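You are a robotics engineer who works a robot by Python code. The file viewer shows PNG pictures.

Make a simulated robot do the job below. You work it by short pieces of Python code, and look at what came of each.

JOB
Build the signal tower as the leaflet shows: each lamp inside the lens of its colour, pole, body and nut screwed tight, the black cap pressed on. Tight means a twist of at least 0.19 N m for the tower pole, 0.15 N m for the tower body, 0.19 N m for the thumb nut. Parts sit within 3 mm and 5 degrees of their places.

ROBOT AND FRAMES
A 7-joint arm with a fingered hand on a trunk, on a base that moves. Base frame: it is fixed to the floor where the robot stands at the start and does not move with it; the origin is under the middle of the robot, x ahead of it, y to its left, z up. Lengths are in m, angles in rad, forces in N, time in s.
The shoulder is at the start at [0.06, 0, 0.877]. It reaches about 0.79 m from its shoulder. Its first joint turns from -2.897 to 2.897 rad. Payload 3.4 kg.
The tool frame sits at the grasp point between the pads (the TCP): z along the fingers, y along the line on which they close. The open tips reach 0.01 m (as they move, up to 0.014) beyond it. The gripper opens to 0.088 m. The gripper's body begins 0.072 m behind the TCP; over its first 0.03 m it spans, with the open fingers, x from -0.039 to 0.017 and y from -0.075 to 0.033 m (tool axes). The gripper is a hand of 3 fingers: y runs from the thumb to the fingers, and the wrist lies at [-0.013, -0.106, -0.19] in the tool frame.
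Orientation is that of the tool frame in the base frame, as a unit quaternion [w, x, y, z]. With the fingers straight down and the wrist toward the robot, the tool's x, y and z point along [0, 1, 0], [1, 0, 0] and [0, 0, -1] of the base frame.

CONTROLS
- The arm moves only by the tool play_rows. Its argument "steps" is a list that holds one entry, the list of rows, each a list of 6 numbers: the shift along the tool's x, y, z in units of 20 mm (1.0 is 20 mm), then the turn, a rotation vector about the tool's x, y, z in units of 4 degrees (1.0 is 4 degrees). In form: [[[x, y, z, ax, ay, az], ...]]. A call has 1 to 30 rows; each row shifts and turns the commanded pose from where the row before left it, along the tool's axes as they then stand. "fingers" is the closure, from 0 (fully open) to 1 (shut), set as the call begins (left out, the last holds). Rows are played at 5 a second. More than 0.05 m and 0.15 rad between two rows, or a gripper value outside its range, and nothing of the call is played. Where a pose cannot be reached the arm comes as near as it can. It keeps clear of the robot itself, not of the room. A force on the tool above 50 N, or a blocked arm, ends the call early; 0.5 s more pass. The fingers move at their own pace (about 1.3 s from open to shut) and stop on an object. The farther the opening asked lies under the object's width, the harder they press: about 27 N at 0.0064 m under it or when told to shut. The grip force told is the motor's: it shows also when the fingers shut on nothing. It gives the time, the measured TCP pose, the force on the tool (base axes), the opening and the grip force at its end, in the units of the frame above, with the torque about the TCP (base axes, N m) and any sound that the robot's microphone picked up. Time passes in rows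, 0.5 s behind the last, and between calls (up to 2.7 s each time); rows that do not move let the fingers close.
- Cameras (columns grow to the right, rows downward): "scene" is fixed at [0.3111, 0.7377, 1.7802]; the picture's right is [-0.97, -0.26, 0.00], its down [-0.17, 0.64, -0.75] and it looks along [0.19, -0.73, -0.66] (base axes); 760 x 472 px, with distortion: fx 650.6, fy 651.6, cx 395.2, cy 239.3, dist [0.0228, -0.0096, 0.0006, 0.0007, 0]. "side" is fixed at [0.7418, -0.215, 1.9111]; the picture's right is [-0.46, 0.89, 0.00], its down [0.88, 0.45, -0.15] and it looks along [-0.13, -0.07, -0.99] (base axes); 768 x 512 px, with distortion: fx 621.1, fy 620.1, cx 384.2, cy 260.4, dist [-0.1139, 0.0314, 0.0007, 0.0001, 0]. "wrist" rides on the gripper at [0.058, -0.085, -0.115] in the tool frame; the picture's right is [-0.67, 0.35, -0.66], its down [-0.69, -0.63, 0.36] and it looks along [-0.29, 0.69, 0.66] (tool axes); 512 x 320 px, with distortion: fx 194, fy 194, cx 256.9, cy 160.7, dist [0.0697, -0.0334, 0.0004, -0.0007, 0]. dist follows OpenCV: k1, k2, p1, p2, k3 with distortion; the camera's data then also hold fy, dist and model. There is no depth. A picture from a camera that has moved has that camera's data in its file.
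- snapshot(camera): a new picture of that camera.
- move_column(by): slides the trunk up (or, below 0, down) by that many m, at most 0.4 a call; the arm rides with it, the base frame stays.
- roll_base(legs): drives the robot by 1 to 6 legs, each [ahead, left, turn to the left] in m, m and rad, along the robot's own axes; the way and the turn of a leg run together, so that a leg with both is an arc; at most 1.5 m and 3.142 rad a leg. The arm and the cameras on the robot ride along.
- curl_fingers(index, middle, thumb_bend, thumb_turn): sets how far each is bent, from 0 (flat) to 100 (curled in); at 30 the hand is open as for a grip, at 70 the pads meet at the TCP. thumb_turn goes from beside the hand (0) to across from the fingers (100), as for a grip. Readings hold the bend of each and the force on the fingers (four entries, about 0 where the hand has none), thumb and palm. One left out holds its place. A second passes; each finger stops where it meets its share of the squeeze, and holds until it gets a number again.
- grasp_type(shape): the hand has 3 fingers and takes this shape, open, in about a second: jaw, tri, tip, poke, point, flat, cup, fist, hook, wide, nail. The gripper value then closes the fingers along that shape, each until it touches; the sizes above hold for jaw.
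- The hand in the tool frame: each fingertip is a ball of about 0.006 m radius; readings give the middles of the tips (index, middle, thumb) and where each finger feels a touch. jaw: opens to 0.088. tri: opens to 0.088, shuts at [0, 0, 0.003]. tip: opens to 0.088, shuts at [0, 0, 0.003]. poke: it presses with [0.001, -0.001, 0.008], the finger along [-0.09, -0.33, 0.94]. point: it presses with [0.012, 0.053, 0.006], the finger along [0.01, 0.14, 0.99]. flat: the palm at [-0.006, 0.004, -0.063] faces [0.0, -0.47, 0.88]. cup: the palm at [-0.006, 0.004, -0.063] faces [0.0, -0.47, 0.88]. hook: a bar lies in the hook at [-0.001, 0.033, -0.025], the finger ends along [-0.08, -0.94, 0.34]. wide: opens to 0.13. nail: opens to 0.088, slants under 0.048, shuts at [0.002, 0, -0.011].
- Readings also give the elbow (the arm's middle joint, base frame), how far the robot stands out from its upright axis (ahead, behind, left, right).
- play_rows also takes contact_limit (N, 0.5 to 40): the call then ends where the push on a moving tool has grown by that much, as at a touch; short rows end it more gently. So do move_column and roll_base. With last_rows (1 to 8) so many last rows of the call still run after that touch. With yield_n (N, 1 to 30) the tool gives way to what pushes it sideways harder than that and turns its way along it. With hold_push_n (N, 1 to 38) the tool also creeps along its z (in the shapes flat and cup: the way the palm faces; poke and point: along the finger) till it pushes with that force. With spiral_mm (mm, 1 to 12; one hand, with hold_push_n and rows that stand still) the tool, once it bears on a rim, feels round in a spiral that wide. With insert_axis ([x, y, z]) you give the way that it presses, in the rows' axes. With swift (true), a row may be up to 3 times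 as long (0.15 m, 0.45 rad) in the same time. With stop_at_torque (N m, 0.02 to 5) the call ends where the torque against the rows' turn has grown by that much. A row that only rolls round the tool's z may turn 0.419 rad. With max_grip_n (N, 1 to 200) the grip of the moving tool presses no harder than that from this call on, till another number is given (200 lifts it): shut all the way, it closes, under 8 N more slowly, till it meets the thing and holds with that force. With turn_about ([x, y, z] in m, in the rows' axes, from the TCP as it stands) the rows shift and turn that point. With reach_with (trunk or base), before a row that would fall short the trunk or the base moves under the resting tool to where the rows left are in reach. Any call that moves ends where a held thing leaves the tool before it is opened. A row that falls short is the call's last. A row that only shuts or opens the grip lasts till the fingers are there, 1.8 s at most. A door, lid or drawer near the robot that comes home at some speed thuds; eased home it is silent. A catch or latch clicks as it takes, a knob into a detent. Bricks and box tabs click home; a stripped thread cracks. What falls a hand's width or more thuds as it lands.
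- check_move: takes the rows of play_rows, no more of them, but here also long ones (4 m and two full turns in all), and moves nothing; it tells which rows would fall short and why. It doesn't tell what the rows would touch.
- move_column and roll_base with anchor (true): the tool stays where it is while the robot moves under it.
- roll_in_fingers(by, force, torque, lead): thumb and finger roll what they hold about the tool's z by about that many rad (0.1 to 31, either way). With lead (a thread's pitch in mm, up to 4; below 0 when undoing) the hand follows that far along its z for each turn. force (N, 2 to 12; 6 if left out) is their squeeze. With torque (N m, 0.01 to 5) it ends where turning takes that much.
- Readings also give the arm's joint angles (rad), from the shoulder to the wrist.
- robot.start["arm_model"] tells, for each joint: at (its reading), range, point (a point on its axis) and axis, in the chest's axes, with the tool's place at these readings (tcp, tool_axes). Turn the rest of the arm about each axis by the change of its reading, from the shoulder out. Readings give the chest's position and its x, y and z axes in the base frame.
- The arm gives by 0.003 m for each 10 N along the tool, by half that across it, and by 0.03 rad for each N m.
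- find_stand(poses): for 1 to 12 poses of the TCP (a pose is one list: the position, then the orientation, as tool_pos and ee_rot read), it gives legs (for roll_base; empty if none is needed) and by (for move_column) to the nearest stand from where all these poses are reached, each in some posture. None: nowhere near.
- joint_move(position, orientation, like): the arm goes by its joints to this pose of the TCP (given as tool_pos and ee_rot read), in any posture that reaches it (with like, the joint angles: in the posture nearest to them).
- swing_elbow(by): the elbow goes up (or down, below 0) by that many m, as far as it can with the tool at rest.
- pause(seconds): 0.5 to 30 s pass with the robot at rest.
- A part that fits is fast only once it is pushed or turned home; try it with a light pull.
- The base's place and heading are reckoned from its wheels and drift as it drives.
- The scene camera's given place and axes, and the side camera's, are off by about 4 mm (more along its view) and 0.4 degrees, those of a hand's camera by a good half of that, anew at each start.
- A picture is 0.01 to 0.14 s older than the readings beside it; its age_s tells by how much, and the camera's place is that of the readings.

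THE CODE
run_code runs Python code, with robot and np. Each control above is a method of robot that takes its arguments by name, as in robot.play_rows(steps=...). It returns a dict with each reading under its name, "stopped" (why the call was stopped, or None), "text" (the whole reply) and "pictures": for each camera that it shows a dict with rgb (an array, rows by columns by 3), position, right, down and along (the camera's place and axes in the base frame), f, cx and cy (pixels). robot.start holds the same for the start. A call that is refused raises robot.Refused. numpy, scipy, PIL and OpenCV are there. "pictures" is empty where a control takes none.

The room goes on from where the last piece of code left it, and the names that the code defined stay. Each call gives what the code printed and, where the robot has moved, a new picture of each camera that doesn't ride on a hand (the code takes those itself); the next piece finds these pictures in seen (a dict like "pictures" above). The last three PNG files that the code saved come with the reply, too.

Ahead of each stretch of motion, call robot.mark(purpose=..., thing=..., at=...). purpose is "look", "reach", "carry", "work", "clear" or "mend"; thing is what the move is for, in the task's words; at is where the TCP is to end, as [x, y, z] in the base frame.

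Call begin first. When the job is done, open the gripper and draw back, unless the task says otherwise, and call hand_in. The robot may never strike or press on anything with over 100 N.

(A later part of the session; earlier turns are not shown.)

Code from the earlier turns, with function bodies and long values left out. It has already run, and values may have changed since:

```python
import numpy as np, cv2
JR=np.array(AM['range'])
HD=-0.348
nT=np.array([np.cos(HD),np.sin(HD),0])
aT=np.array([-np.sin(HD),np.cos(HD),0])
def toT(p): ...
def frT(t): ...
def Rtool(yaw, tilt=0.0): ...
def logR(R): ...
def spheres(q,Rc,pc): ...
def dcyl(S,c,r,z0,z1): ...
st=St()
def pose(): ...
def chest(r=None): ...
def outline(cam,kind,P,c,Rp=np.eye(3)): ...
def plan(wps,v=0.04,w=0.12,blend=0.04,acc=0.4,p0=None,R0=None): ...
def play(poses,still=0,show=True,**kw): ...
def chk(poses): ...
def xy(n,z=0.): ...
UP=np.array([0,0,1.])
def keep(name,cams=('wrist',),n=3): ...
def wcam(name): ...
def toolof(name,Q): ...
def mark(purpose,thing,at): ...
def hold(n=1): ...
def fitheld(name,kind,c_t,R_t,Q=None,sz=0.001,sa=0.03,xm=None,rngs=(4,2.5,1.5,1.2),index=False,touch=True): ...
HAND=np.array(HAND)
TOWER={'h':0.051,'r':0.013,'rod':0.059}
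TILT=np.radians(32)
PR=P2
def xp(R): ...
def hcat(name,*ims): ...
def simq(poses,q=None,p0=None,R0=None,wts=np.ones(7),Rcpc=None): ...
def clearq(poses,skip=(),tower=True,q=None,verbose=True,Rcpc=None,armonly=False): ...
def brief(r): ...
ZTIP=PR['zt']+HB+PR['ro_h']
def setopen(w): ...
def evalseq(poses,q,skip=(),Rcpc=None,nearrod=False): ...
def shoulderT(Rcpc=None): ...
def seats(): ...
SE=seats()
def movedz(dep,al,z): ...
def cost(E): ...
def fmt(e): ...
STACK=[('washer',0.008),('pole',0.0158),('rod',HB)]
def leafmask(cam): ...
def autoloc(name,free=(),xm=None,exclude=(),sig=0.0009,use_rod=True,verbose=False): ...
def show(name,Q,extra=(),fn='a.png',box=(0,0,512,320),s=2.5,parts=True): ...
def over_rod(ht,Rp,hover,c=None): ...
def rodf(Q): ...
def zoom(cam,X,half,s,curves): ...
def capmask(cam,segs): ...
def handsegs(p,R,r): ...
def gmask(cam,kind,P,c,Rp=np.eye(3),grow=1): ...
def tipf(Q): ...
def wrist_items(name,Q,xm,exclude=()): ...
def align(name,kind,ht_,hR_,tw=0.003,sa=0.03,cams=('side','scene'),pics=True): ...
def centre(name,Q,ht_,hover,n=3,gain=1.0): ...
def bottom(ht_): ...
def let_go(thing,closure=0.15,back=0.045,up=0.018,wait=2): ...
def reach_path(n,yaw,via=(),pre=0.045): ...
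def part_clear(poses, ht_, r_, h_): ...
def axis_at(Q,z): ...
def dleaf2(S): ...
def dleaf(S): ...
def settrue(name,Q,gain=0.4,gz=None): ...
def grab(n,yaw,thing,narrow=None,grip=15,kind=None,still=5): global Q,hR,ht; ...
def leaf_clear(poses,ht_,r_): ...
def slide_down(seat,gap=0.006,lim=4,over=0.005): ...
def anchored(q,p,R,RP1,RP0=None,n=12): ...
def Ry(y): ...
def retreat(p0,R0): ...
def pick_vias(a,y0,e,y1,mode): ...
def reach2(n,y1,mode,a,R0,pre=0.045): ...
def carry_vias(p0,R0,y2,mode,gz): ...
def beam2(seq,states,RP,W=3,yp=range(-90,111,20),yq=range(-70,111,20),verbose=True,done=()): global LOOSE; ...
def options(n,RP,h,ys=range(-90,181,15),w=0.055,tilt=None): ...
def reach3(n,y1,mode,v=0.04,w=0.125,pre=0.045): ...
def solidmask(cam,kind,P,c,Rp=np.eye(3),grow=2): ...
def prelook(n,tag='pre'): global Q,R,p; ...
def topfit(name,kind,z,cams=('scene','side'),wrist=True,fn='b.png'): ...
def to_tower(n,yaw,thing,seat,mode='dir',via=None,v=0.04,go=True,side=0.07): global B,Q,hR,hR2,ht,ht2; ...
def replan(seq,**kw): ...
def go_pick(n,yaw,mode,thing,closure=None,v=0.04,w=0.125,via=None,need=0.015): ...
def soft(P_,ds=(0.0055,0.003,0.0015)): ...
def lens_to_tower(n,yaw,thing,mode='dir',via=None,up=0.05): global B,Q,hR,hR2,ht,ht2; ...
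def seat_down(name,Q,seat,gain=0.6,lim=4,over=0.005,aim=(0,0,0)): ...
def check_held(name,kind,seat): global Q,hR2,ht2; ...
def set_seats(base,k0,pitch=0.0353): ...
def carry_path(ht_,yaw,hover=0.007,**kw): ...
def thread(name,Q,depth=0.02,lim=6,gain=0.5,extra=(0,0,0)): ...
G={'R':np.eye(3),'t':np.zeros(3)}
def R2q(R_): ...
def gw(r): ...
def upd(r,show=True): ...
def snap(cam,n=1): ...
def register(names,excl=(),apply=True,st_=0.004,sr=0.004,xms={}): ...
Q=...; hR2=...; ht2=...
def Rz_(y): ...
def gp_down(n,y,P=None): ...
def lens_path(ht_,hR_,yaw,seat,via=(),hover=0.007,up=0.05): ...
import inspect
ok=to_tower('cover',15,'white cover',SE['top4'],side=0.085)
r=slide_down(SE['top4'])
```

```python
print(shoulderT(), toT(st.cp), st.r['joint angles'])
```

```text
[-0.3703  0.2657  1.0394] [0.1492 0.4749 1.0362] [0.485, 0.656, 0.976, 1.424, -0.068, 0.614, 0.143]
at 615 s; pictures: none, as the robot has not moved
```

```python
print(np.round(HAND,3)); print(np.round(JR,2))
settrue('dcover',Q); STACK.append(('cover',0.2452)); TOWER['h']=0.26
print({k:round(v*1e3,1) for k,v in PR.items() if k[:3] in('nu_','ca_','co_','ro_','di_')})
```

```text
[[ 0.     0.033  0.002  0.007]
 [ 0.     0.042 -0.016  0.008]
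 [ 0.002  0.044 -0.035  0.01 ]
 [-0.003  0.045 -0.045  0.016]
 [-0.003  0.04  -0.058  0.016]
 [-0.003  0.035 -0.07   0.016]
 [ 0.    -0.033  0.002  0.007]
 [ 0.    -0.037 -0.016  0.009]
 [ 0.    -0.037 -0.035  0.01 ]
 [ 0.    -0.04  -0.045  0.015]
 [ 0.    -0.035 -0.058  0.015]
 [ 0.    -0.03  -0.07   0.015]
 [-0.008  0.006 -0.022  0.006]
 [-0.008  0.028 -0.025  0.008]
 [-0.009  0.012 -0.085  0.028]
 [-0.01  -0.005 -0.094  0.028]
 [-0.011 -0.023 -0.103  0.028]
 [-0.012 -0.04  -0.112  0.028]
 [-0.013 -0.055 -0.122  0.042]
 [-0.013 -0.07  -0.142  0.042]
 [-0.013 -0.085 -0.162  0.042]
 [-0.013 -0.106 -0.19   0.056]
 [ 0.062 -0.094 -0.124  0.022]
 [ 0.03  -0.085 -0.14   0.022]]
[[-2.86  2.86]
 [-1.47  2.06]
 [-2.57  2.57]
 [ 0.03  2.57]
 [-2.86  2.86]
 [-2.01  2.01]
 [-3.    3.  ]]
true-cmd [0.4 0.9 0.4] [-5.7 -0.3  0.2]
{'di_r': 27.9, 'di_s': 24.0, 'di_0': 2.8, 'di_1': 10.0, 'di_h': 12.4, 'di_i': 3.3, 'nu_r': 12.9, 'nu_h': 7.9, 'nu_i': 3.0, 'ca_r': 8.7, 'ca_h': 9.4, 'co_r': 26.9, 'co_h': 14.1, 'ro_r': 2.9, 'ro_h': 222.7}
at 615 s; pictures: none, as the robot has not moved
```

```python
print(st.r['text'][-900:])
def rod_down(y,z): 
    R_=Rz_(y); return axis_at(PR,z)+R_[:,1]*0.0013,R_
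def rise_path(yaw,dz=0.06):
    # open, rise and bring the fingers upright on the way
    a=st.cp-xp(st.cR)*0.004+UP*0.022
    b=np.r_[st.cp[:2],ZTIP+0.05]
    return plan([(a,None),(b,Rtool(HD+np.radians(yaw),TILT*0.5))],v=0.025,acc=0.45,blend=0.02)
def T3(d,a,z): 
    p=frT(np.array([d,a,z])) if len(inspect.signature(frT).parameters)==1 else frT(d,a,z)
    return np.array(p)
print(toT(T3(0.25,0.6,1.0)))
res=[]
setopen(0.045)
q00=np.array(st.r['joint angles'])
for dep in (-0.37,-0.32):
  for al in (0.265,0.36,0.44,0.52,0.58):
    RP=movedz(dep,al,1.04); disp=RP[1]-chest()[1]
    p1=np.r_[st.cp[:2],ZTIP+0.05]; R1=Rtool(HD+np.radians(10),TILT*0.5)
    q1=simq(plan([(p1,R1)]),q00)[-1]
    for yaw in (-70,-55,-40,-25,-10,5):
        g,Rg=gp_down('nut',yaw)
        A=plan([(np.r_[(g+aT*0.05)[:2],1.03],Rg),(g+UP*0.075,Rg),(g,Rg)],p0=p1+disp,R0=R1,blend=0.05)
        e=evalseq(A,q1,('nut',),Rcpc=RP)
        qs=np.array(simq(A,q1,Rcpc=RP))
        if e['err']<0.002 and e['d'][0]>0.008: print(dep,al,yaw,fmt(e),'minq2 %.2f'%np.abs(qs[:,1]).min(),np.round(e['q'],2))
```

```text
0.0, -0.4, 0.9]
moment: [-0.01, -0.02, 0.02]
grip_width: 0.0514
grip_force: 15.5
shape: tip
bend: [51.0, 100.0, 43.0, 99.0]
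finger forces: [13.0, 0.0, 0.0, 0.0, 13.4, 0.0]
fingertips: [[0.0007, 0.0271, 0.0034], [-0.0066, -0.0017, -0.0497], [-0.0006, -0.035, 0.0027]]
touch: [[0.0005, 0.0237, 0.0032], -, [0.0004, -0.0323, 0.003]]
joint angles: [0.485, 0.656, 0.976, 1.424, -0.068, 0.614, 0.143]
elbow: [0.1583, -0.2982, 1.2363]
joints allow a turn about the tool's z of: [1.396, -1.396]
trunk travel left (down, up): [-0.512, 0.078]
robot x, y, heading: [-0.0308, -0.1647, -0.359]
stands out: [0.626, 0.253, 0.272, 0.281]
chest position: [-0.0339, -0.1655, 1.0391]
chest axes: [[0.9366, -0.3504, 0.0001], [0.3504, 0.9366, -0.0005], [0.0, 0.0005, 1.0]]
stopped in row 8: the force on the tool changed by as much as was asked; the commanded pose now lies on the row's line, as far along as the tool got
[0.25 0.6  1.  ]
-0.37 0.52 -40 n15 lim 0.56 st 0.17 23:leaf minq2 0.50 [-0.06  1.2   0.14  0.89 -0.88  0.76  1.34]
-0.37 0.58 -55 n17 lim 0.21 st 0.39 23:cap minq2 0.49 [-0.01  1.3   0.13  0.7  -0.85  0.92  1.42]
-0.37 0.58 -40 n15 lim 0.68 st 0.14 23:leaf minq2 0.49 [ 0.04  1.18  0.13  0.93 -0.86  0.68  1.25]
-0.32 0.44 -55 n17 lim 0.58 st 0.16 23:cap minq2 0.48 [-0.25  1.15  0.14  0.99 -0.92  1.    1.76]
-0.32 0.44 -40 n15 lim 0.81 st 0.14 15:tower minq2 0.49 [-0.22  1.04  0.13  1.19 -0.99  0.77  1.64]
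-0.32 0.52 -70 n19 lim 0.49 st 0.16 17:cap minq2 0.46 [-0.14  1.18  0.12  0.93 -0.87  1.09  1.83]
-0.32 0.52 -55 n17 lim 0.73 st 0.13 23:cap minq2 0.46 [-0.11  1.06  0.11  1.15 -0.95  0.85  1.72]
-0.32 0.52 -40 n15 lim 0.93 st 0.12 23:leaf minq2 0.47 [-0.08  0.98  0.09  1.3  -1.01  0.63  1.58]
-0.32 0.58 -70 n19 lim 0.60 st 0.12 17:cap minq2 0.45 [-0.03  1.14  0.1   1.   -0.88  1.    1.78]
-0.32 0.58 -55 n17 lim 0.81 st 0.11 23:cap minq2 0.45 [-0.01  1.03  0.08  1.2  -0.95  0.76  1.65]
-0.32 0.58 -40 n15 lim 1.00 st 0.10 23:leaf minq2 0.45 [ 0.03  0.96  0.06  1.33 -1.    0.54  1.49]
at 615 s; pictures: none, as the robot has not moved
```

```python
setopen(0.078)
a=st.cp-xp(st.cR)*0.003+UP*0.022
b=T3(0.165,0.485,ZTIP+0.045)
E1=plan([(a,None),(b,Rtool(HD+np.radians(8),TILT*0.55))],v=0.025,acc=0.45,blend=0.018)
qs=clearq(E1); 
for i,q_ in enumerate(qs): 
    S=spheres(q_,*chest()); print(i,np.round(toT(E1[i][0]),3), round(dcyl(S,xy('stud'),0.027,0,PR['zt']+0.26).min()*1e3), round(dcyl(S,xy('stud'),0.003,0,ZTIP).min()*1e3))
q1=qs[-1]
setopen(0.045)
for dep,al in ((-0.32,0.52),(-0.32,0.56),(-0.30,0.52)):
    RP=movedz(dep,al,1.04); q2=anchored(q1,*E1[-1],RP); print(dep,al,np.round(q2,2))
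    for yaw in (-40,-47,-55):
        g,Rg=gp_down('nut',yaw)
        A=plan([(np.r_[(g+aT*0.035-nT*0.01)[:2],1.07],Rg),(g+UP*0.09,Rg),(g,Rg)],p0=E1[-1][0],R0=E1[-1][1],blend=0.05)
        clearq(A,skip=('nut',),q=q2,Rcpc=RP)
```

```text
n 5 err 0 lim 1.09(j4) step 0.12 q [ 0.14  0.56  0.73  1.13 -0.34  0.87  0.45] sw -23 | tower 5(r0,s6), trod 13(r0,s12), leaf 225(r0,s0), nut 254(r0,s0)
0 [0.15  0.474 1.046] 7 13
1 [0.152 0.474 1.064] 17 23
2 [0.158 0.479 1.081] 32 29
3 [0.163 0.483 1.096] 46 36
4 [0.165 0.485 1.103] 53 41
-0.32 0.52 [ 1.03  0.36  0.96  1.46  0.19  0.93 -0.31]
n 16 err 0 lim 0.90(j6) step 0.23 q [-0.01  0.99  0.2   1.3  -1.12  0.67  1.62] sw -9 | tower 20(r14,s38), leaf 23(r15,s1), cap 30(r15,s6), trod 35(r0,s6)
n 17 err 0 lim 0.80(j6) step 0.23 q [-0.02  1.02  0.22  1.24 -1.1   0.78  1.69] sw -10 | leaf 26(r16,s1), cap 27(r16,s6), tower 27(r15,s38), trod 35(r0,s6)
n 18 err 0 lim 0.67(j6) step 0.22 q [-0.04  1.07  0.24  1.15 -1.07  0.9   1.76] sw -12 | cap 23(r17,s6), leaf 30(r17,s1), tower 33(r17,s37), trod 35(r0,s6)
-0.32 0.56 [ 1.07  0.42  0.95  1.38  0.17  0.98 -0.37]
n 16 err 0 lim 0.95(j6) step 0.22 q [ 0.05  0.97  0.16  1.33 -1.1   0.6   1.56] sw -7 | leaf 23(r15,s1), tower 25(r13,s39), cap 30(r15,s6), trod 35(r0,s6)
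n 17 err 0 lim 0.86(j6) step 0.22 q [ 0.04  1.    0.19  1.27 -1.09  0.71  1.64] sw -9 | leaf 26(r16,s1), cap 27(r16,s6), tower 33(r15,s38), trod 35(r0,s6)
n 18 err 0 lim 0.74(j6) step 0.22 q [ 0.03  1.05  0.2   1.19 -1.06  0.83  1.72] sw -10 | cap 23(r17,s6), leaf 30(r17,s1), trod 35(r0,s6), tower 40(r16,s38)
-0.3 0.52 [ 1.12  0.26  0.98  1.55  0.31  0.93 -0.39]
n 16 err 0 lim 0.91(j6) step 0.26 q [ 0.04  0.93  0.26  1.43 -1.24  0.67  1.73] sw -12 | tower 17(r14,s38), leaf 23(r15,s1), cap 30(r15,s6), trod 35(r0,s6)
n 17 err 0 lim 0.81(j6) step 0.25 q [ 0.03  0.96  0.29  1.38 -1.21  0.78  1.8 ] sw -13 | tower 24(r16,s37), leaf 26(r16,s1), cap 27(r16,s6), trod 35(r0,s6)
n 18 err 0 lim 0.69(j6) step 0.25 q [ 0.02  1.01  0.31  1.3  -1.18  0.9   1.86] sw -15 | cap 23(r17,s6), tower 28(r17,s37), leaf 30(r17,s1), trod 35(r1,s6)
at 615 s; pictures: none, as the robot has not moved
```

```python
cam=seen['side']
def ray(cam,u,v,z):
    K=np.array([[cam['f'],0,cam['cx']],[0,cam.get('fy',cam['f']),cam['cy']],[0,0,1]])
    import cv2
    x=cv2.undistortPoints(np.array([[[u,v]]],float),K,np.array(cam.get('dist',[0]*5),float))[0,0]
    d=np.array(cam['right'])*x[0]+np.array(cam['down'])*x[1]+np.array(cam['along']); o=np.array(cam['position'])
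    return o+d*(z-o[2])/d[2]
for z in (0.05,0.2,0.3):
    print(z,[np.round(toT(ray(cam,u,v,z))[:2],3) for u,v in ((420,145),(495,222),(460,183))])
for z in (0.75,0.85,0.95):
    print('chest',z,[np.round(toT(ray(cam,u,v,z))[:2],3) for u,v in ((491,33),(588,125))])
print(toT(chest()[1]), np.degrees(np.arctan2(chest()[0][1,0],chest()[0][0,0])-np.arctan2(nT[1],nT[0])))
print(robot.start['stands out'])
```

```text
0.05 [array([-0.206,  0.092]), array([-0.206,  0.427]), array([-0.213,  0.265])]
0.2 [array([-0.165,  0.123]), array([-0.165,  0.432]), array([-0.171,  0.283])]
0.3 [array([-0.137,  0.145]), array([-0.137,  0.435]), array([-0.142,  0.295])]
chest 0.75 [array([-0.284,  0.163]), array([-0.288,  0.435])]
chest 0.85 [array([-0.233,  0.191]), array([-0.237,  0.439])]
chest 0.95 [array([-0.182,  0.219]), array([-0.185,  0.444])]
[-0.4308  0.2675  1.0391] -0.6653960901665411
[0.499, 0.245, 0.427, 0.237]
at 615 s; pictures: none, as the robot has not moved
```

```python
mark('clear','white cover',E1[-1][0])
assert chk(hold(2)+E1)
r=play(hold(2)+E1,fingers=0.15,show=False); brief(r); print(r['joint angles'])
keep('up_cover',cams=('wrist','side','scene'),n=3); Q=autoloc('up_cover',verbose=True)
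```

```text
every row is in reach
rows 7 meas-cmd mm [ 0.1 -1.4 -3.3] mrad [ 4.4  2.9 -0.6]
  t 618.3 stop None | F [-1.2, -0.3, 0.2] M [0.02, -0.01, 0.02] fing [0.0, 0.0, 0.1, 0.0, 0.0, 0.0] w 0.0733 yaw 8 z 1.1001 []
[0.143, 0.553, 0.723, 1.138, -0.325, 0.864, 0.445]
  fit {'nut': (24, 0.21), 'cap': (16, 0.13), 'stud': (55, 0.15)}
at 618 s; pictures: scene, side
```

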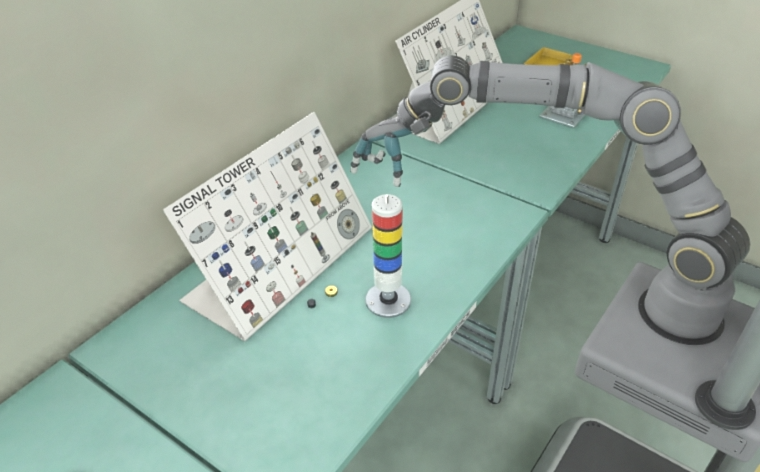

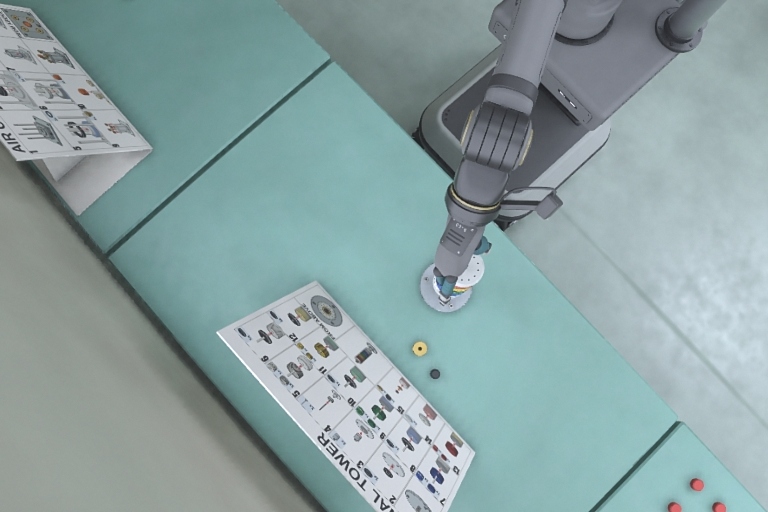

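```python
Qc=topfit('up_cover','cover',0.2455); Q=autoloc('up_cover'); show('up_cover',Q)
```

```text
n [61, 73, 40] med px [0.35, 0.27, 0.46]
cover off seat [0.7 0.5 0. ] z 245.5 tilt -23 -31 {'h_x': 0.21, 'h_y': 0.19, 'h_z': 0.33, 'h_a': 16.03, 'h_b': 21.73}
at 618 s; pictures: b.png, a.png
```

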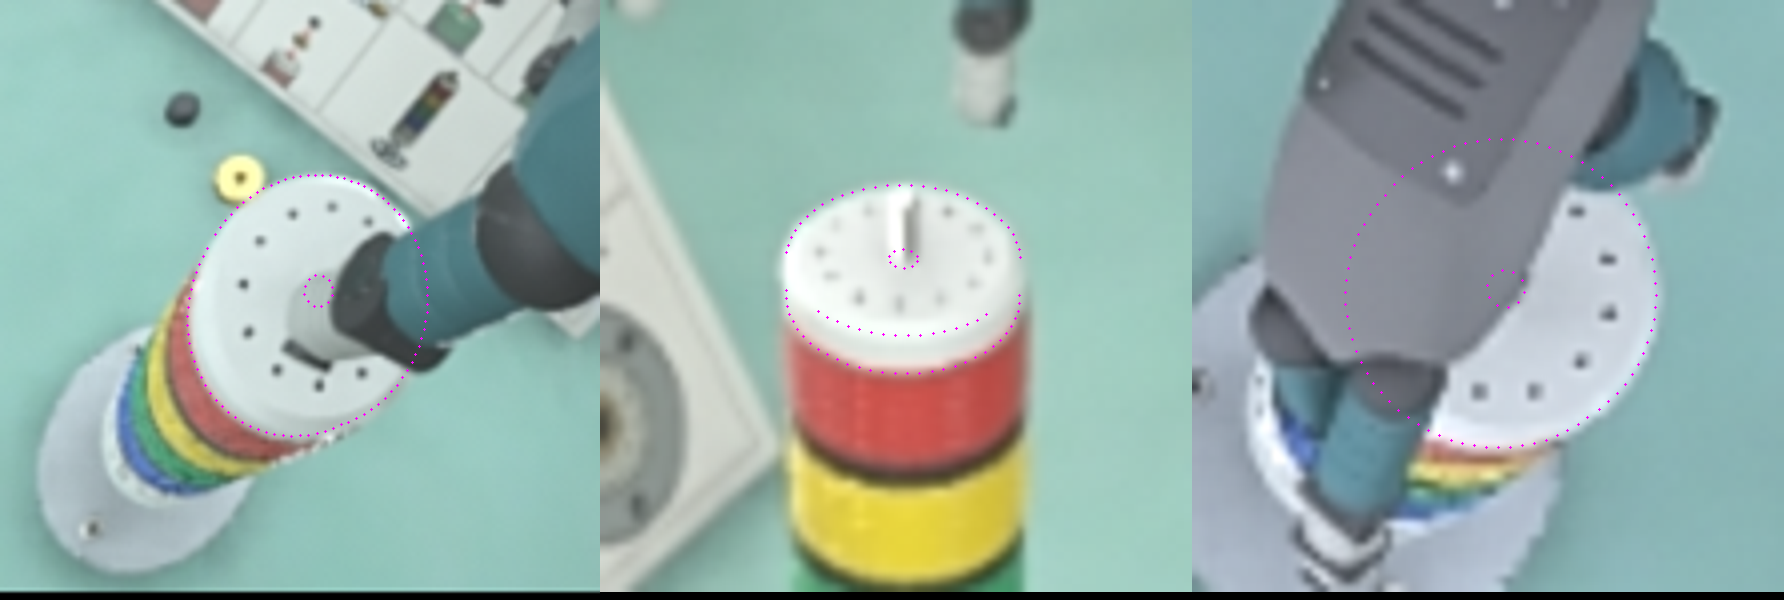

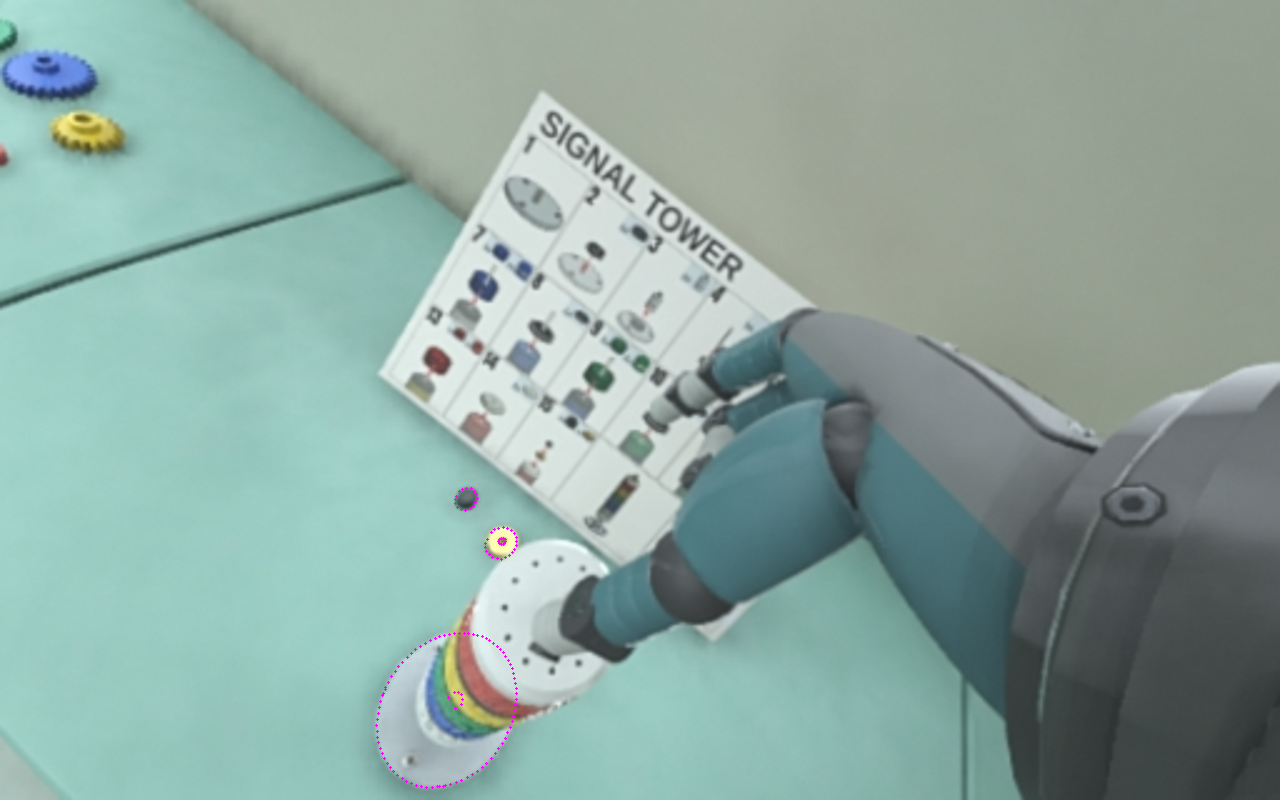

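```python
RP=movedz(-0.32,0.56,shoulderT()[2]); disp=RP[1]-chest()[1]; leg=chest()[0].T@disp; print(np.round(leg,3))
g,Rg=gp_down('nut',-47)
mark('reach','brass thumb nut',g)
p_before=pose()
r=upd(robot.roll_base(legs=[[float(leg[0]),float(leg[1]),0.0]],anchor=True),False); brief(r)
print(r['text'][:300]); print(r['joint angles'], shoulderT()); p,R=pose(); print(np.round((p-p_before[0])*1e3,1),np.round(logR(R@p_before[1].T)*1e3,1),np.round((p-st.cp)*1e3,1))
```

```text
[0.047 0.295 0.   ]
  t 625.0 stop None | F [0.6, 0.0, -0.1] M [-0.01, 0.05, 0.01] fing [0.0, 0.0, 0.0, 0.0, 0.0, 0.0] w 0.0733 yaw 8 z 1.1003 []
time_s: 625.0
tool_pos: [0.6077, -0.154, 1.1003]
ee_rot: [-0.098, 0.768, 0.622, 0.12]
contact_force: [0.6, 0.0, -0.1]
moment: [-0.01, 0.05, 0.01]
grip_width: 0.0733
grip_force: 0.0
shape: tip
bend: [36.0, 93.0, 37.0, 99.0]
finger forces: [0.0, 0.0, 0.0, 0.0, 0.0, 0.0]
fingertips: [[-0.0003, 0.0428, 
[1.061, 0.426, 0.929, 1.382, 0.182, 0.984, -0.377] [-0.315   0.5697  1.0384]
[ 7.3 10.5  0.2] [-0.4 -2.4 -1.7] [ 7.4  9.1 -3.1]
at 625 s; pictures: scene, side
```

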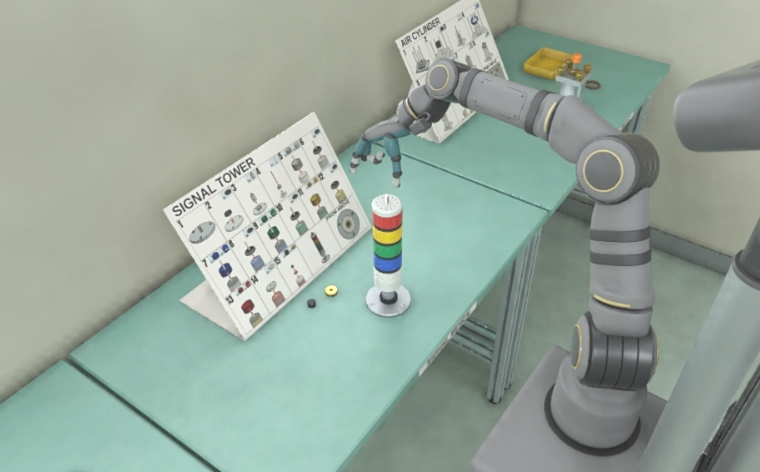

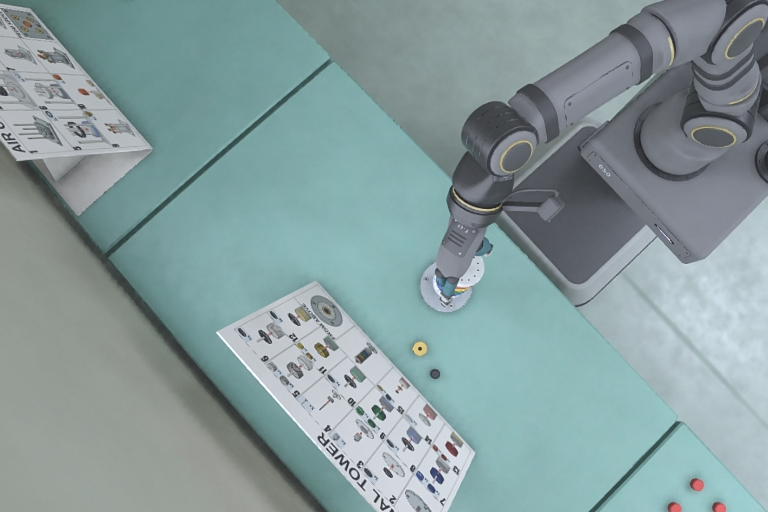

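```python
# first guess: the tool really stayed put
p,R=pose(); t0=(p_before[0]-p)*np.array([1,1,0]); G['t']=G['t']+t0; st.r=gw(st.raw)
st.cp,st.cR=pose()
keep('standC',cams=('wrist','side','scene'),n=3); SINCE=['standC']
cam0=wcam('standC')(PR)
xm=np.zeros((320,512),bool)
Q=register(SINCE); print(np.round(pose()[0],4),np.round(p_before[0],4),shoulderT())
Q=autoloc('standC',verbose=True); show('standC',Q)
print(np.round((toolof('standC',Q)[0]-pose()[0])*1e3,1), np.round((toolof('up_cover',autoloc('up_cover'))[0]-toolof('standC',Q)[0])*1e3,1))
```

```text
n [22, 16, 54] med px [0.12, 0.14, 0.2]
G 0.1 2.6 0.9 {'g_x': 1.14, 'g_y': 1.55, 'g_r': 2.61}
[ 0.6049 -0.1637  1.1003] [ 0.6046 -0.1667  1.1001] [-0.3191  0.5599  1.0384]
  fit {'nut': (26, 0.14), 'cap': (16, 0.12), 'stud': (53, 0.18)}
[-0.6 -1.  -1. ] [-0.2 -1.8  0.9]
at 625 s; pictures: a.png
```

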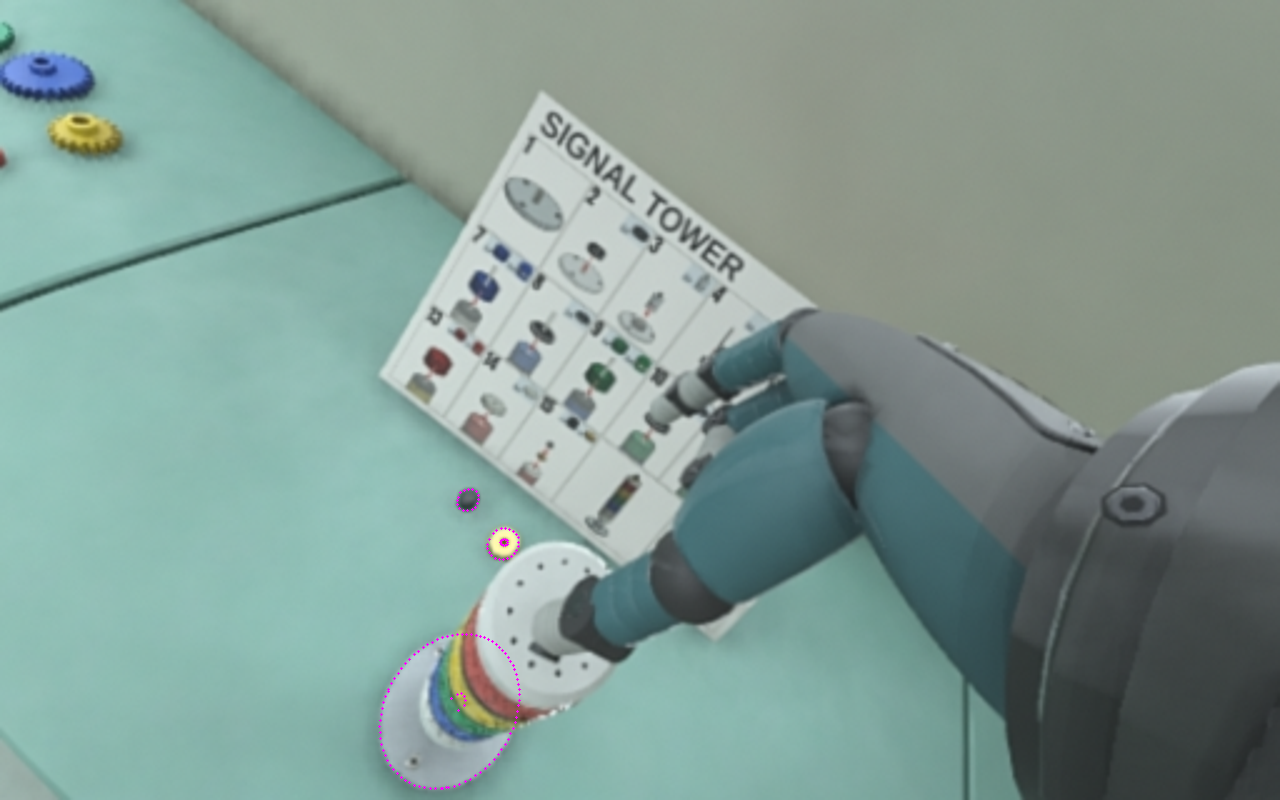

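```python
setopen(0.06)
g,Rg=gp_down('nut',-47)
A=plan([(np.r_[(g+aT*0.035-nT*0.01)[:2],1.07],Rg),(g+UP*0.10,Rg),(g+UP*0.045,Rg)],blend=0.05,v=0.04,w=0.115)
qs=clearq(A+[(g,Rg)],skip=('nut',))
print(np.round(np.array(qs)[::3],2))
if chk(A):
    mark('reach','brass thumb nut',g)
    r=play(A,fingers=0.5,show=False); brief(r); print(r['joint angles'])
    keep('prenut',n=3); SINCE.append('prenut'); Q=autoloc('prenut',verbose=True); show('prenut',Q)
    print(np.round((toolof('prenut',Q)[0]-pose()[0])*1e3,1))
```

```text
n 17 err 0 lim 0.85(j6) step 0.21 q [ 0.04  0.99  0.18  1.28 -1.09  0.71  1.64] sw -8 | leaf 22(r16,s0), cap 27(r16,s6), tower 33(r16,s38), trod 34(r1,s6)
[[ 1.04  0.39  0.91  1.41  0.17  0.95 -0.32]
 [ 0.76  0.33  0.74  1.43 -0.13  0.83  0.19]
 [ 0.38  0.41  0.53  1.31 -0.56  0.95  0.8 ]
 [ 0.09  0.64  0.38  1.1  -0.83  1.16  1.22]
 [ 0.1   0.75  0.3   1.28 -0.93  0.91  1.4 ]
 [ 0.07  0.9   0.22  1.3  -1.03  0.77  1.56]]
every row is in reach
rows 16 meas-cmd mm [ 0.6 -1.8 -1.4] mrad [ 4.3 -1.2 -0.6]
  t 628.8 stop None | F [-0.5, 0.0, 0.2] M [-0.01, 0.0, 0.01] fing [0.0, 0.0, 0.1, 0.0, 0.0, 0.1] w 0.044 yaw -47 z 0.8346 []
[0.049, 0.902, 0.188, 1.29, -0.995, 0.749, 1.531]
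  fit {'nut': (73, 0.21), 'cap': (45, 0.19), 'stud': (39, 0.63)}
[-0.3  0.9  0.2]
at 629 s; pictures: scene, side, a.png
```

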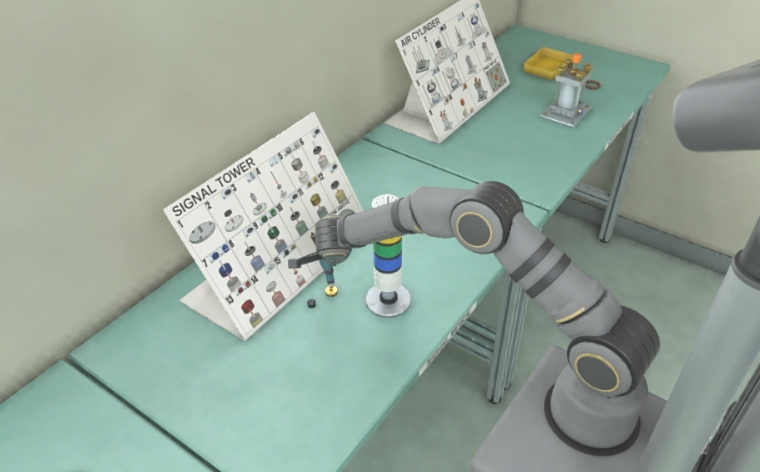

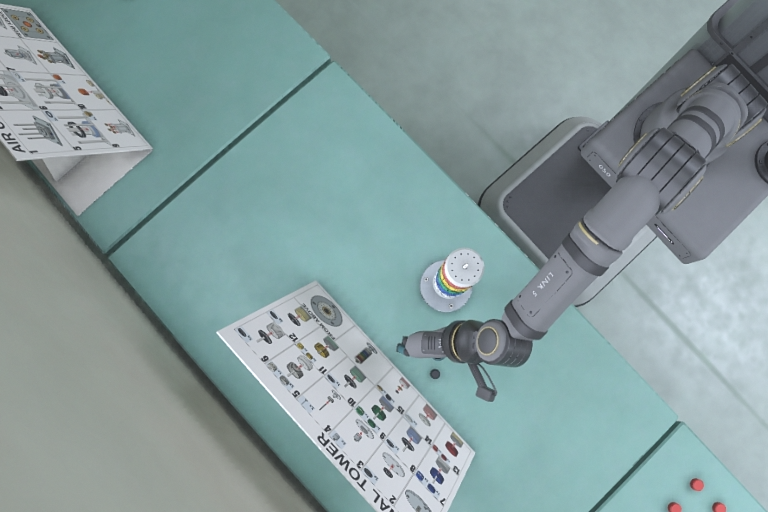

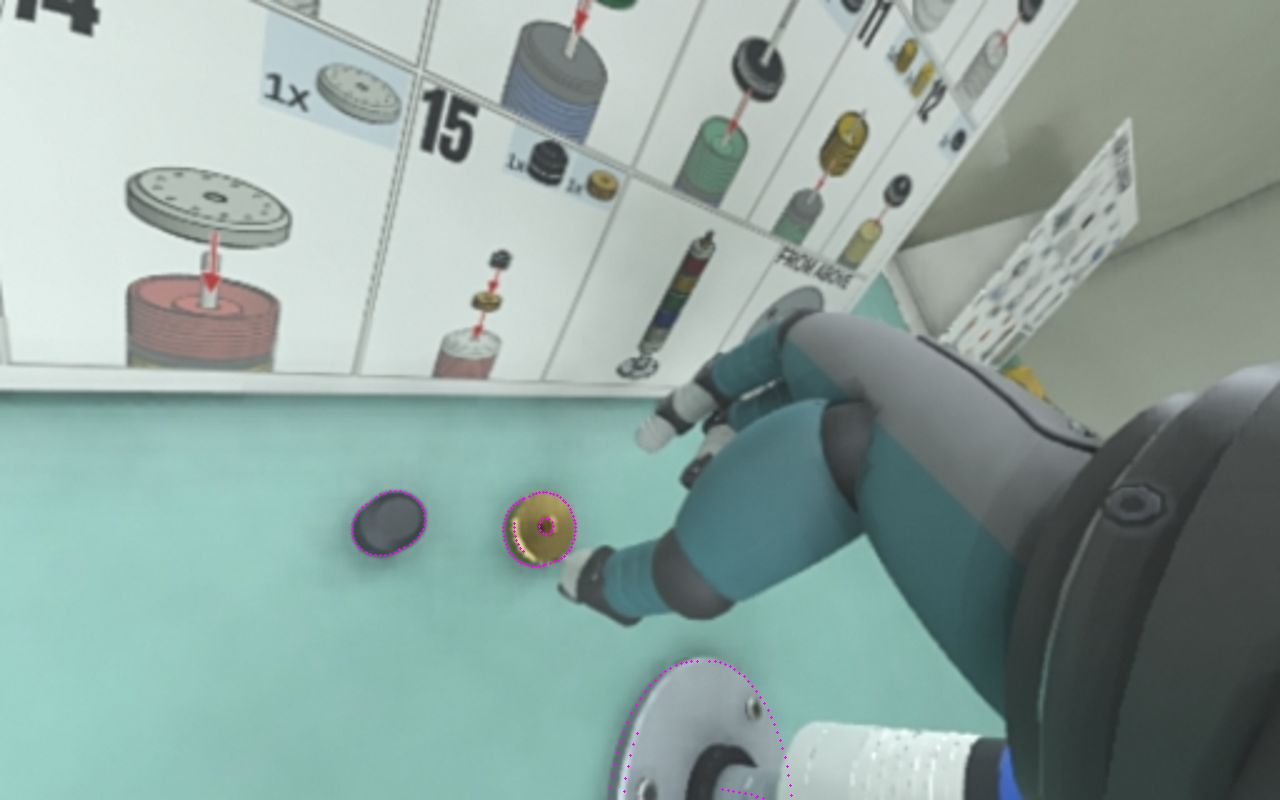

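```python
Q=register(SINCE)
Q=autoloc('prenut',verbose=True); p,R=toolof('prenut',Q); print(np.round((p-pose()[0])*1e3,1),np.round((p-st.cp)*1e3,1))
im=snap('wrist',6)['rgb']
from PIL import Image
def crop(im,b,s): return np.array(Image.fromarray(np.clip(im,0,255).astype(np.uint8)).crop(b).resize(((b[2]-b[0])*s,(b[3]-b[1])*s),Image.BICUBIC))
hcat('a.png',crop(im,(160,40,260,160),7),crop(im,(125,170,245,245),9))
```

```text
n [26, 16, 54, 73, 45, 40] med px [0.14, 0.13, 0.19, 0.21, 0.21, 0.62]
G 0.1 1.6 -1.2 {'g_x': 0.74, 'g_y': 1.21, 'g_r': 1.94}
  fit {'nut': (73, 0.2), 'cap': (45, 0.21), 'stud': (40, 0.59)}
[-0.2  0.1  0.4] [ 0.4 -1.7 -1. ]
Traceback (most recent call last):
  File "code194", line 7, in <module>
    hcat('a.png',crop(im,(160,40,260,160),7),crop(im,(125,170,245,245),9))
    ~~~~^^^^^^^^^^^^^^^^^^^^^^^^^^^^^^^^^^^^^^^^^^^^^^^^^^^^^^^^^^^^^^^^^^
  File "code49", line 7, in hcat
    W=sum(i.width for i in ims); Hh=max(i.height for i in ims); o=Image.new('RGB',(W,Hh)); x=0
  File "code49", line 7, in <genexpr>
    W=sum(i.width for i in ims); Hh=max(i.height for i in ims); o=Image.new('RGB',(W,Hh)); x=0
          ^^^^^^^
AttributeError: 'numpy.ndarray' object has no attribute 'width'
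at 629 s; pictures: none, as the robot has not moved
```

```python
def crop(im,b,s): return Image.fromarray(np.clip(im,0,255).astype(np.uint8)).crop(b).resize(((b[2]-b[0])*s,(b[3]-b[1])*s),Image.BICUBIC)
hcat('a.png',crop(im,(160,40,260,160),7),crop(im,(125,170,245,245),9))
```

```text
at 629 s; pictures: a.png
```

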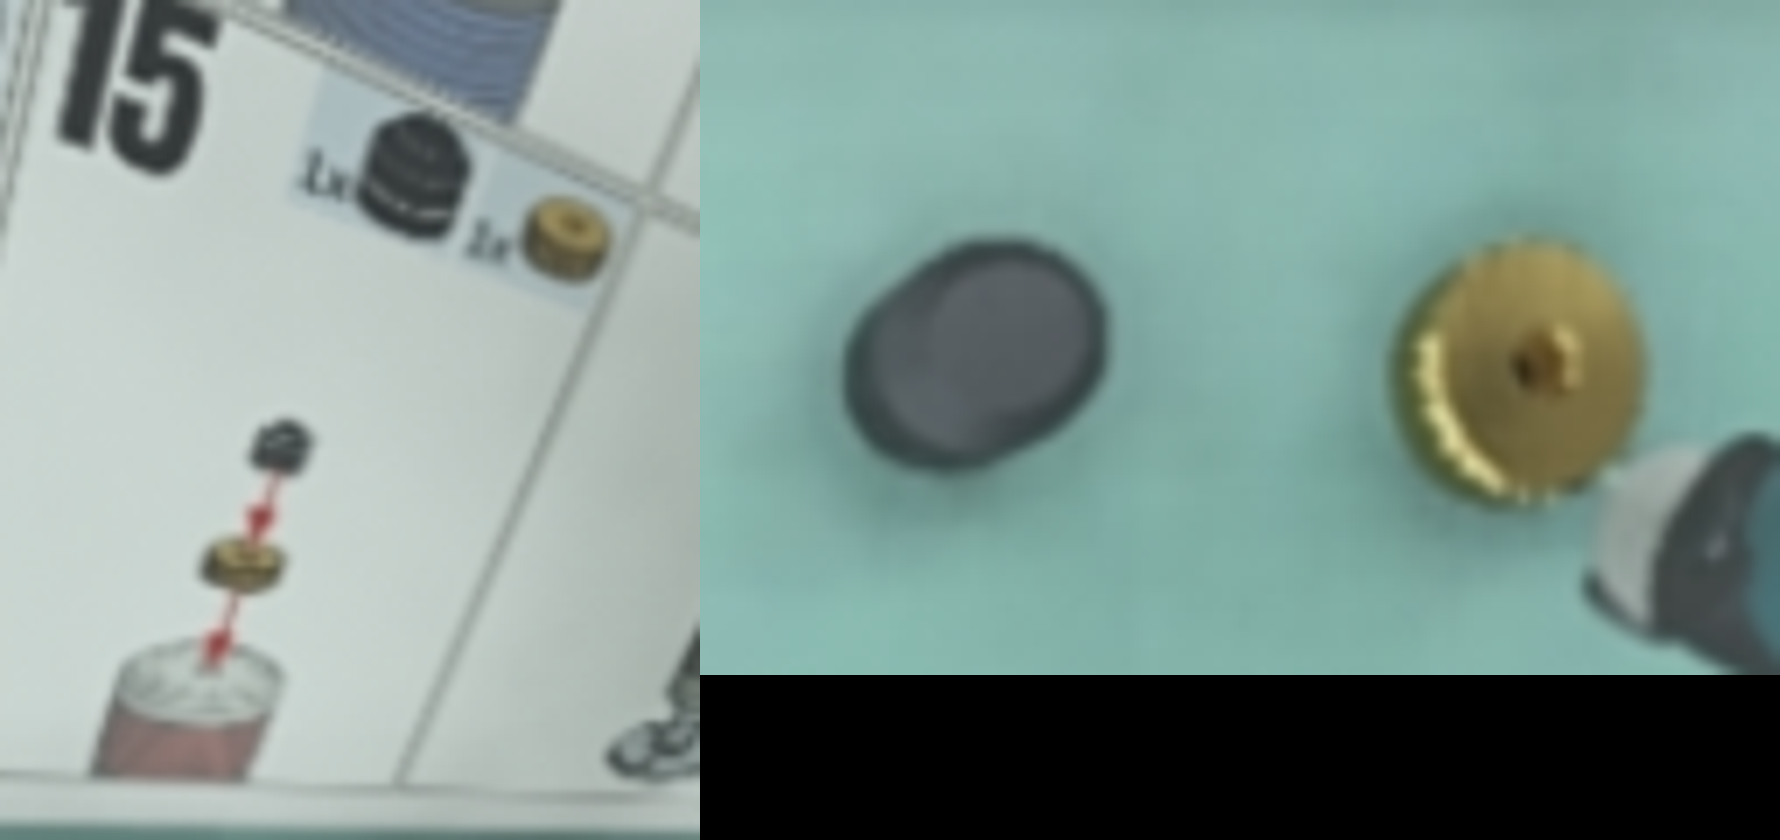

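```python
print(st.r['fingertips'])
settrue('prenut',Q,gain=0.5)
g,Rg=gp_down('nut',-47); g=g+UP*0.0005
mark('reach','brass thumb nut',g)
r=play(plan([(g+UP*0.02,Rg),(g,Rg)],v=0.012,acc=0.35),show=False); brief(r); print(r['fingertips'])
keep('lnut',n=3); Q=autoloc('lnut',verbose=True); p,R=toolof('lnut',Q)
print('nut in tool',np.round(R.T@(xy('nut')-p)*1e3,1),'tcp over table %.1f'%((p[2]-PR['zt'])*1e3), 'tilt',np.round(logR(R@Rg.T)*1e3,1)); show('lnut',Q,box=(160,110,330,270),s=5)
```

```text
[[0.0004, 0.0287, 0.0047], [-0.0071, -0.0028, -0.0389], [0.0005, -0.0294, 0.0027]]
true-cmd [ 0.4 -1.7 -1. ] [ 3.3 -0.3 -0.4]
rows 6 meas-cmd mm [ 1.6 -0.4 -0.8] mrad [ 4.3 -1.2 -1.6]
  t 630.4 stop None | F [0.1, 0.5, 0.4] M [-0.03, -0.01, -0.01] fing [0.4, 0.0, 0.0, 0.0, 0.0, 0.1] w 0.044 yaw -47 z 0.7907 []
[[0.0004, 0.0287, 0.0047], [-0.0071, -0.0028, -0.0389], [0.0005, -0.0294, 0.0027]]
  fit {'nut': (94, 0.2), 'cap': (73, 0.22), 'stud': (34, 0.19)}
nut in tool [-0.5 -2.8  9. ] tcp over table 9.0 tilt [ 3.6  0.4 -2.8]
at 630 s; pictures: scene, side, a.png
```

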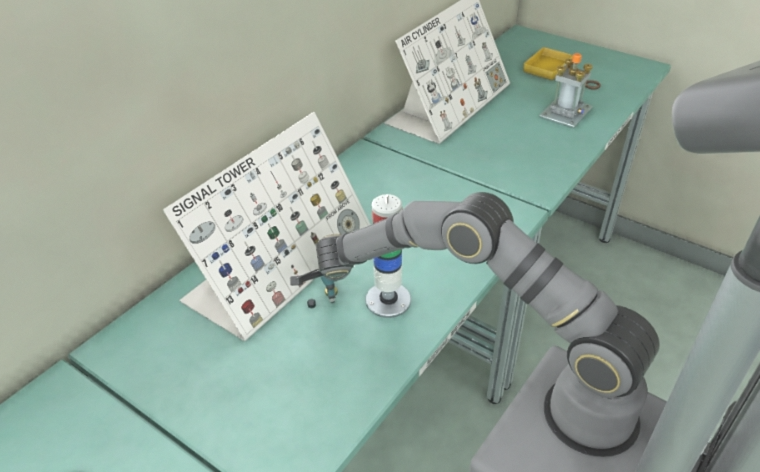

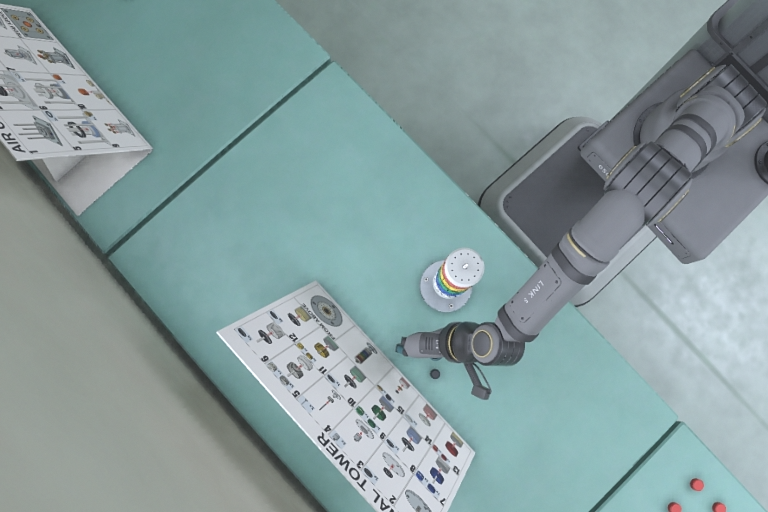

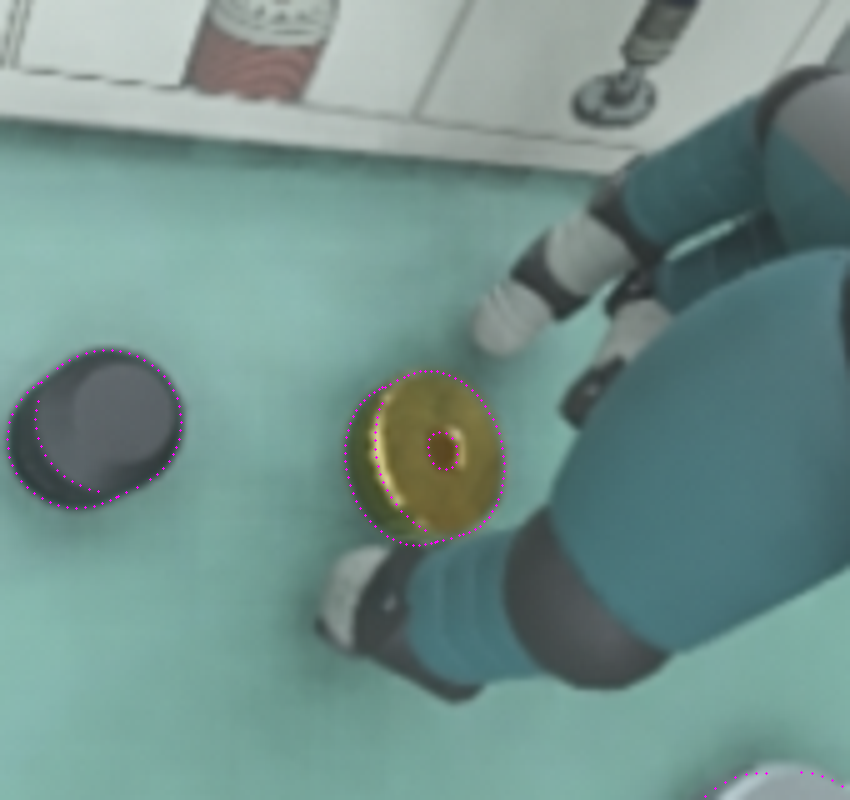

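```python
settrue('lnut',Q,gain=0.4)
ex=st.cR@np.array([-0.0004,-0.0003,0]); 
r=play([(st.cp+ex,st.cR)],still=5,fingers=1.0,max_grip_n=14,show=False); brief(r); print(r['touch'],r['fingertips'])
keep('gnut',n=3); Q=autoloc('gnut',exclude=['nut']); p,R=toolof('gnut',Q)
ht,hR=fitheld('gnut','nut',R.T@(xy('nut')-p),R.T,Q=Q,sz=0.0005,index=True)
print('true-cmd',np.round((p-st.cp)*1e3,1),'tcp over table %.1f'%((p[2]-PR['zt'])*1e3))
show('gnut',Q,extra=[outline(wcam('gnut')(Q),'nut',Q,p+R@ht,R@hR)],box=(200,150,300,250),s=8)
```

```text
true-cmd [ 1.  -1.2 -1. ] [ 3.6  0.4 -2.8]
rows 6 meas-cmd mm [ 0.4 -0.6  0.1] mrad [ 3.1 -1.3 -0.6]
  t 632.7 stop None | F [-0.3, 0.9, 0.1] M [-0.05, -0.04, 0.01] fing [6.5, 0.1, 0.0, 0.1, 5.7, 0.1] w 0.0208 yaw -47 z 0.7912 []
[[0.0017, 0.0122, 0.0038], None, [0.0014, -0.0145, 0.0024]] [[-0.0001, 0.0151, 0.0022], [-0.0072, -0.0027, -0.0471], [0.0004, -0.0191, 0.0021]]
n [63] med px [0.21]
held in tool mm [ 0.7 -1.7  8.9] tilt mrad -14 1 {'h_x': 0.19, 'h_y': 0.42, 'h_z': 0.42, 'h_a': 19.4, 'h_b': 22.34}
true-cmd [-0.  -0.9 -1. ] tcp over table 8.6
at 633 s; pictures: scene, side, a.png
```

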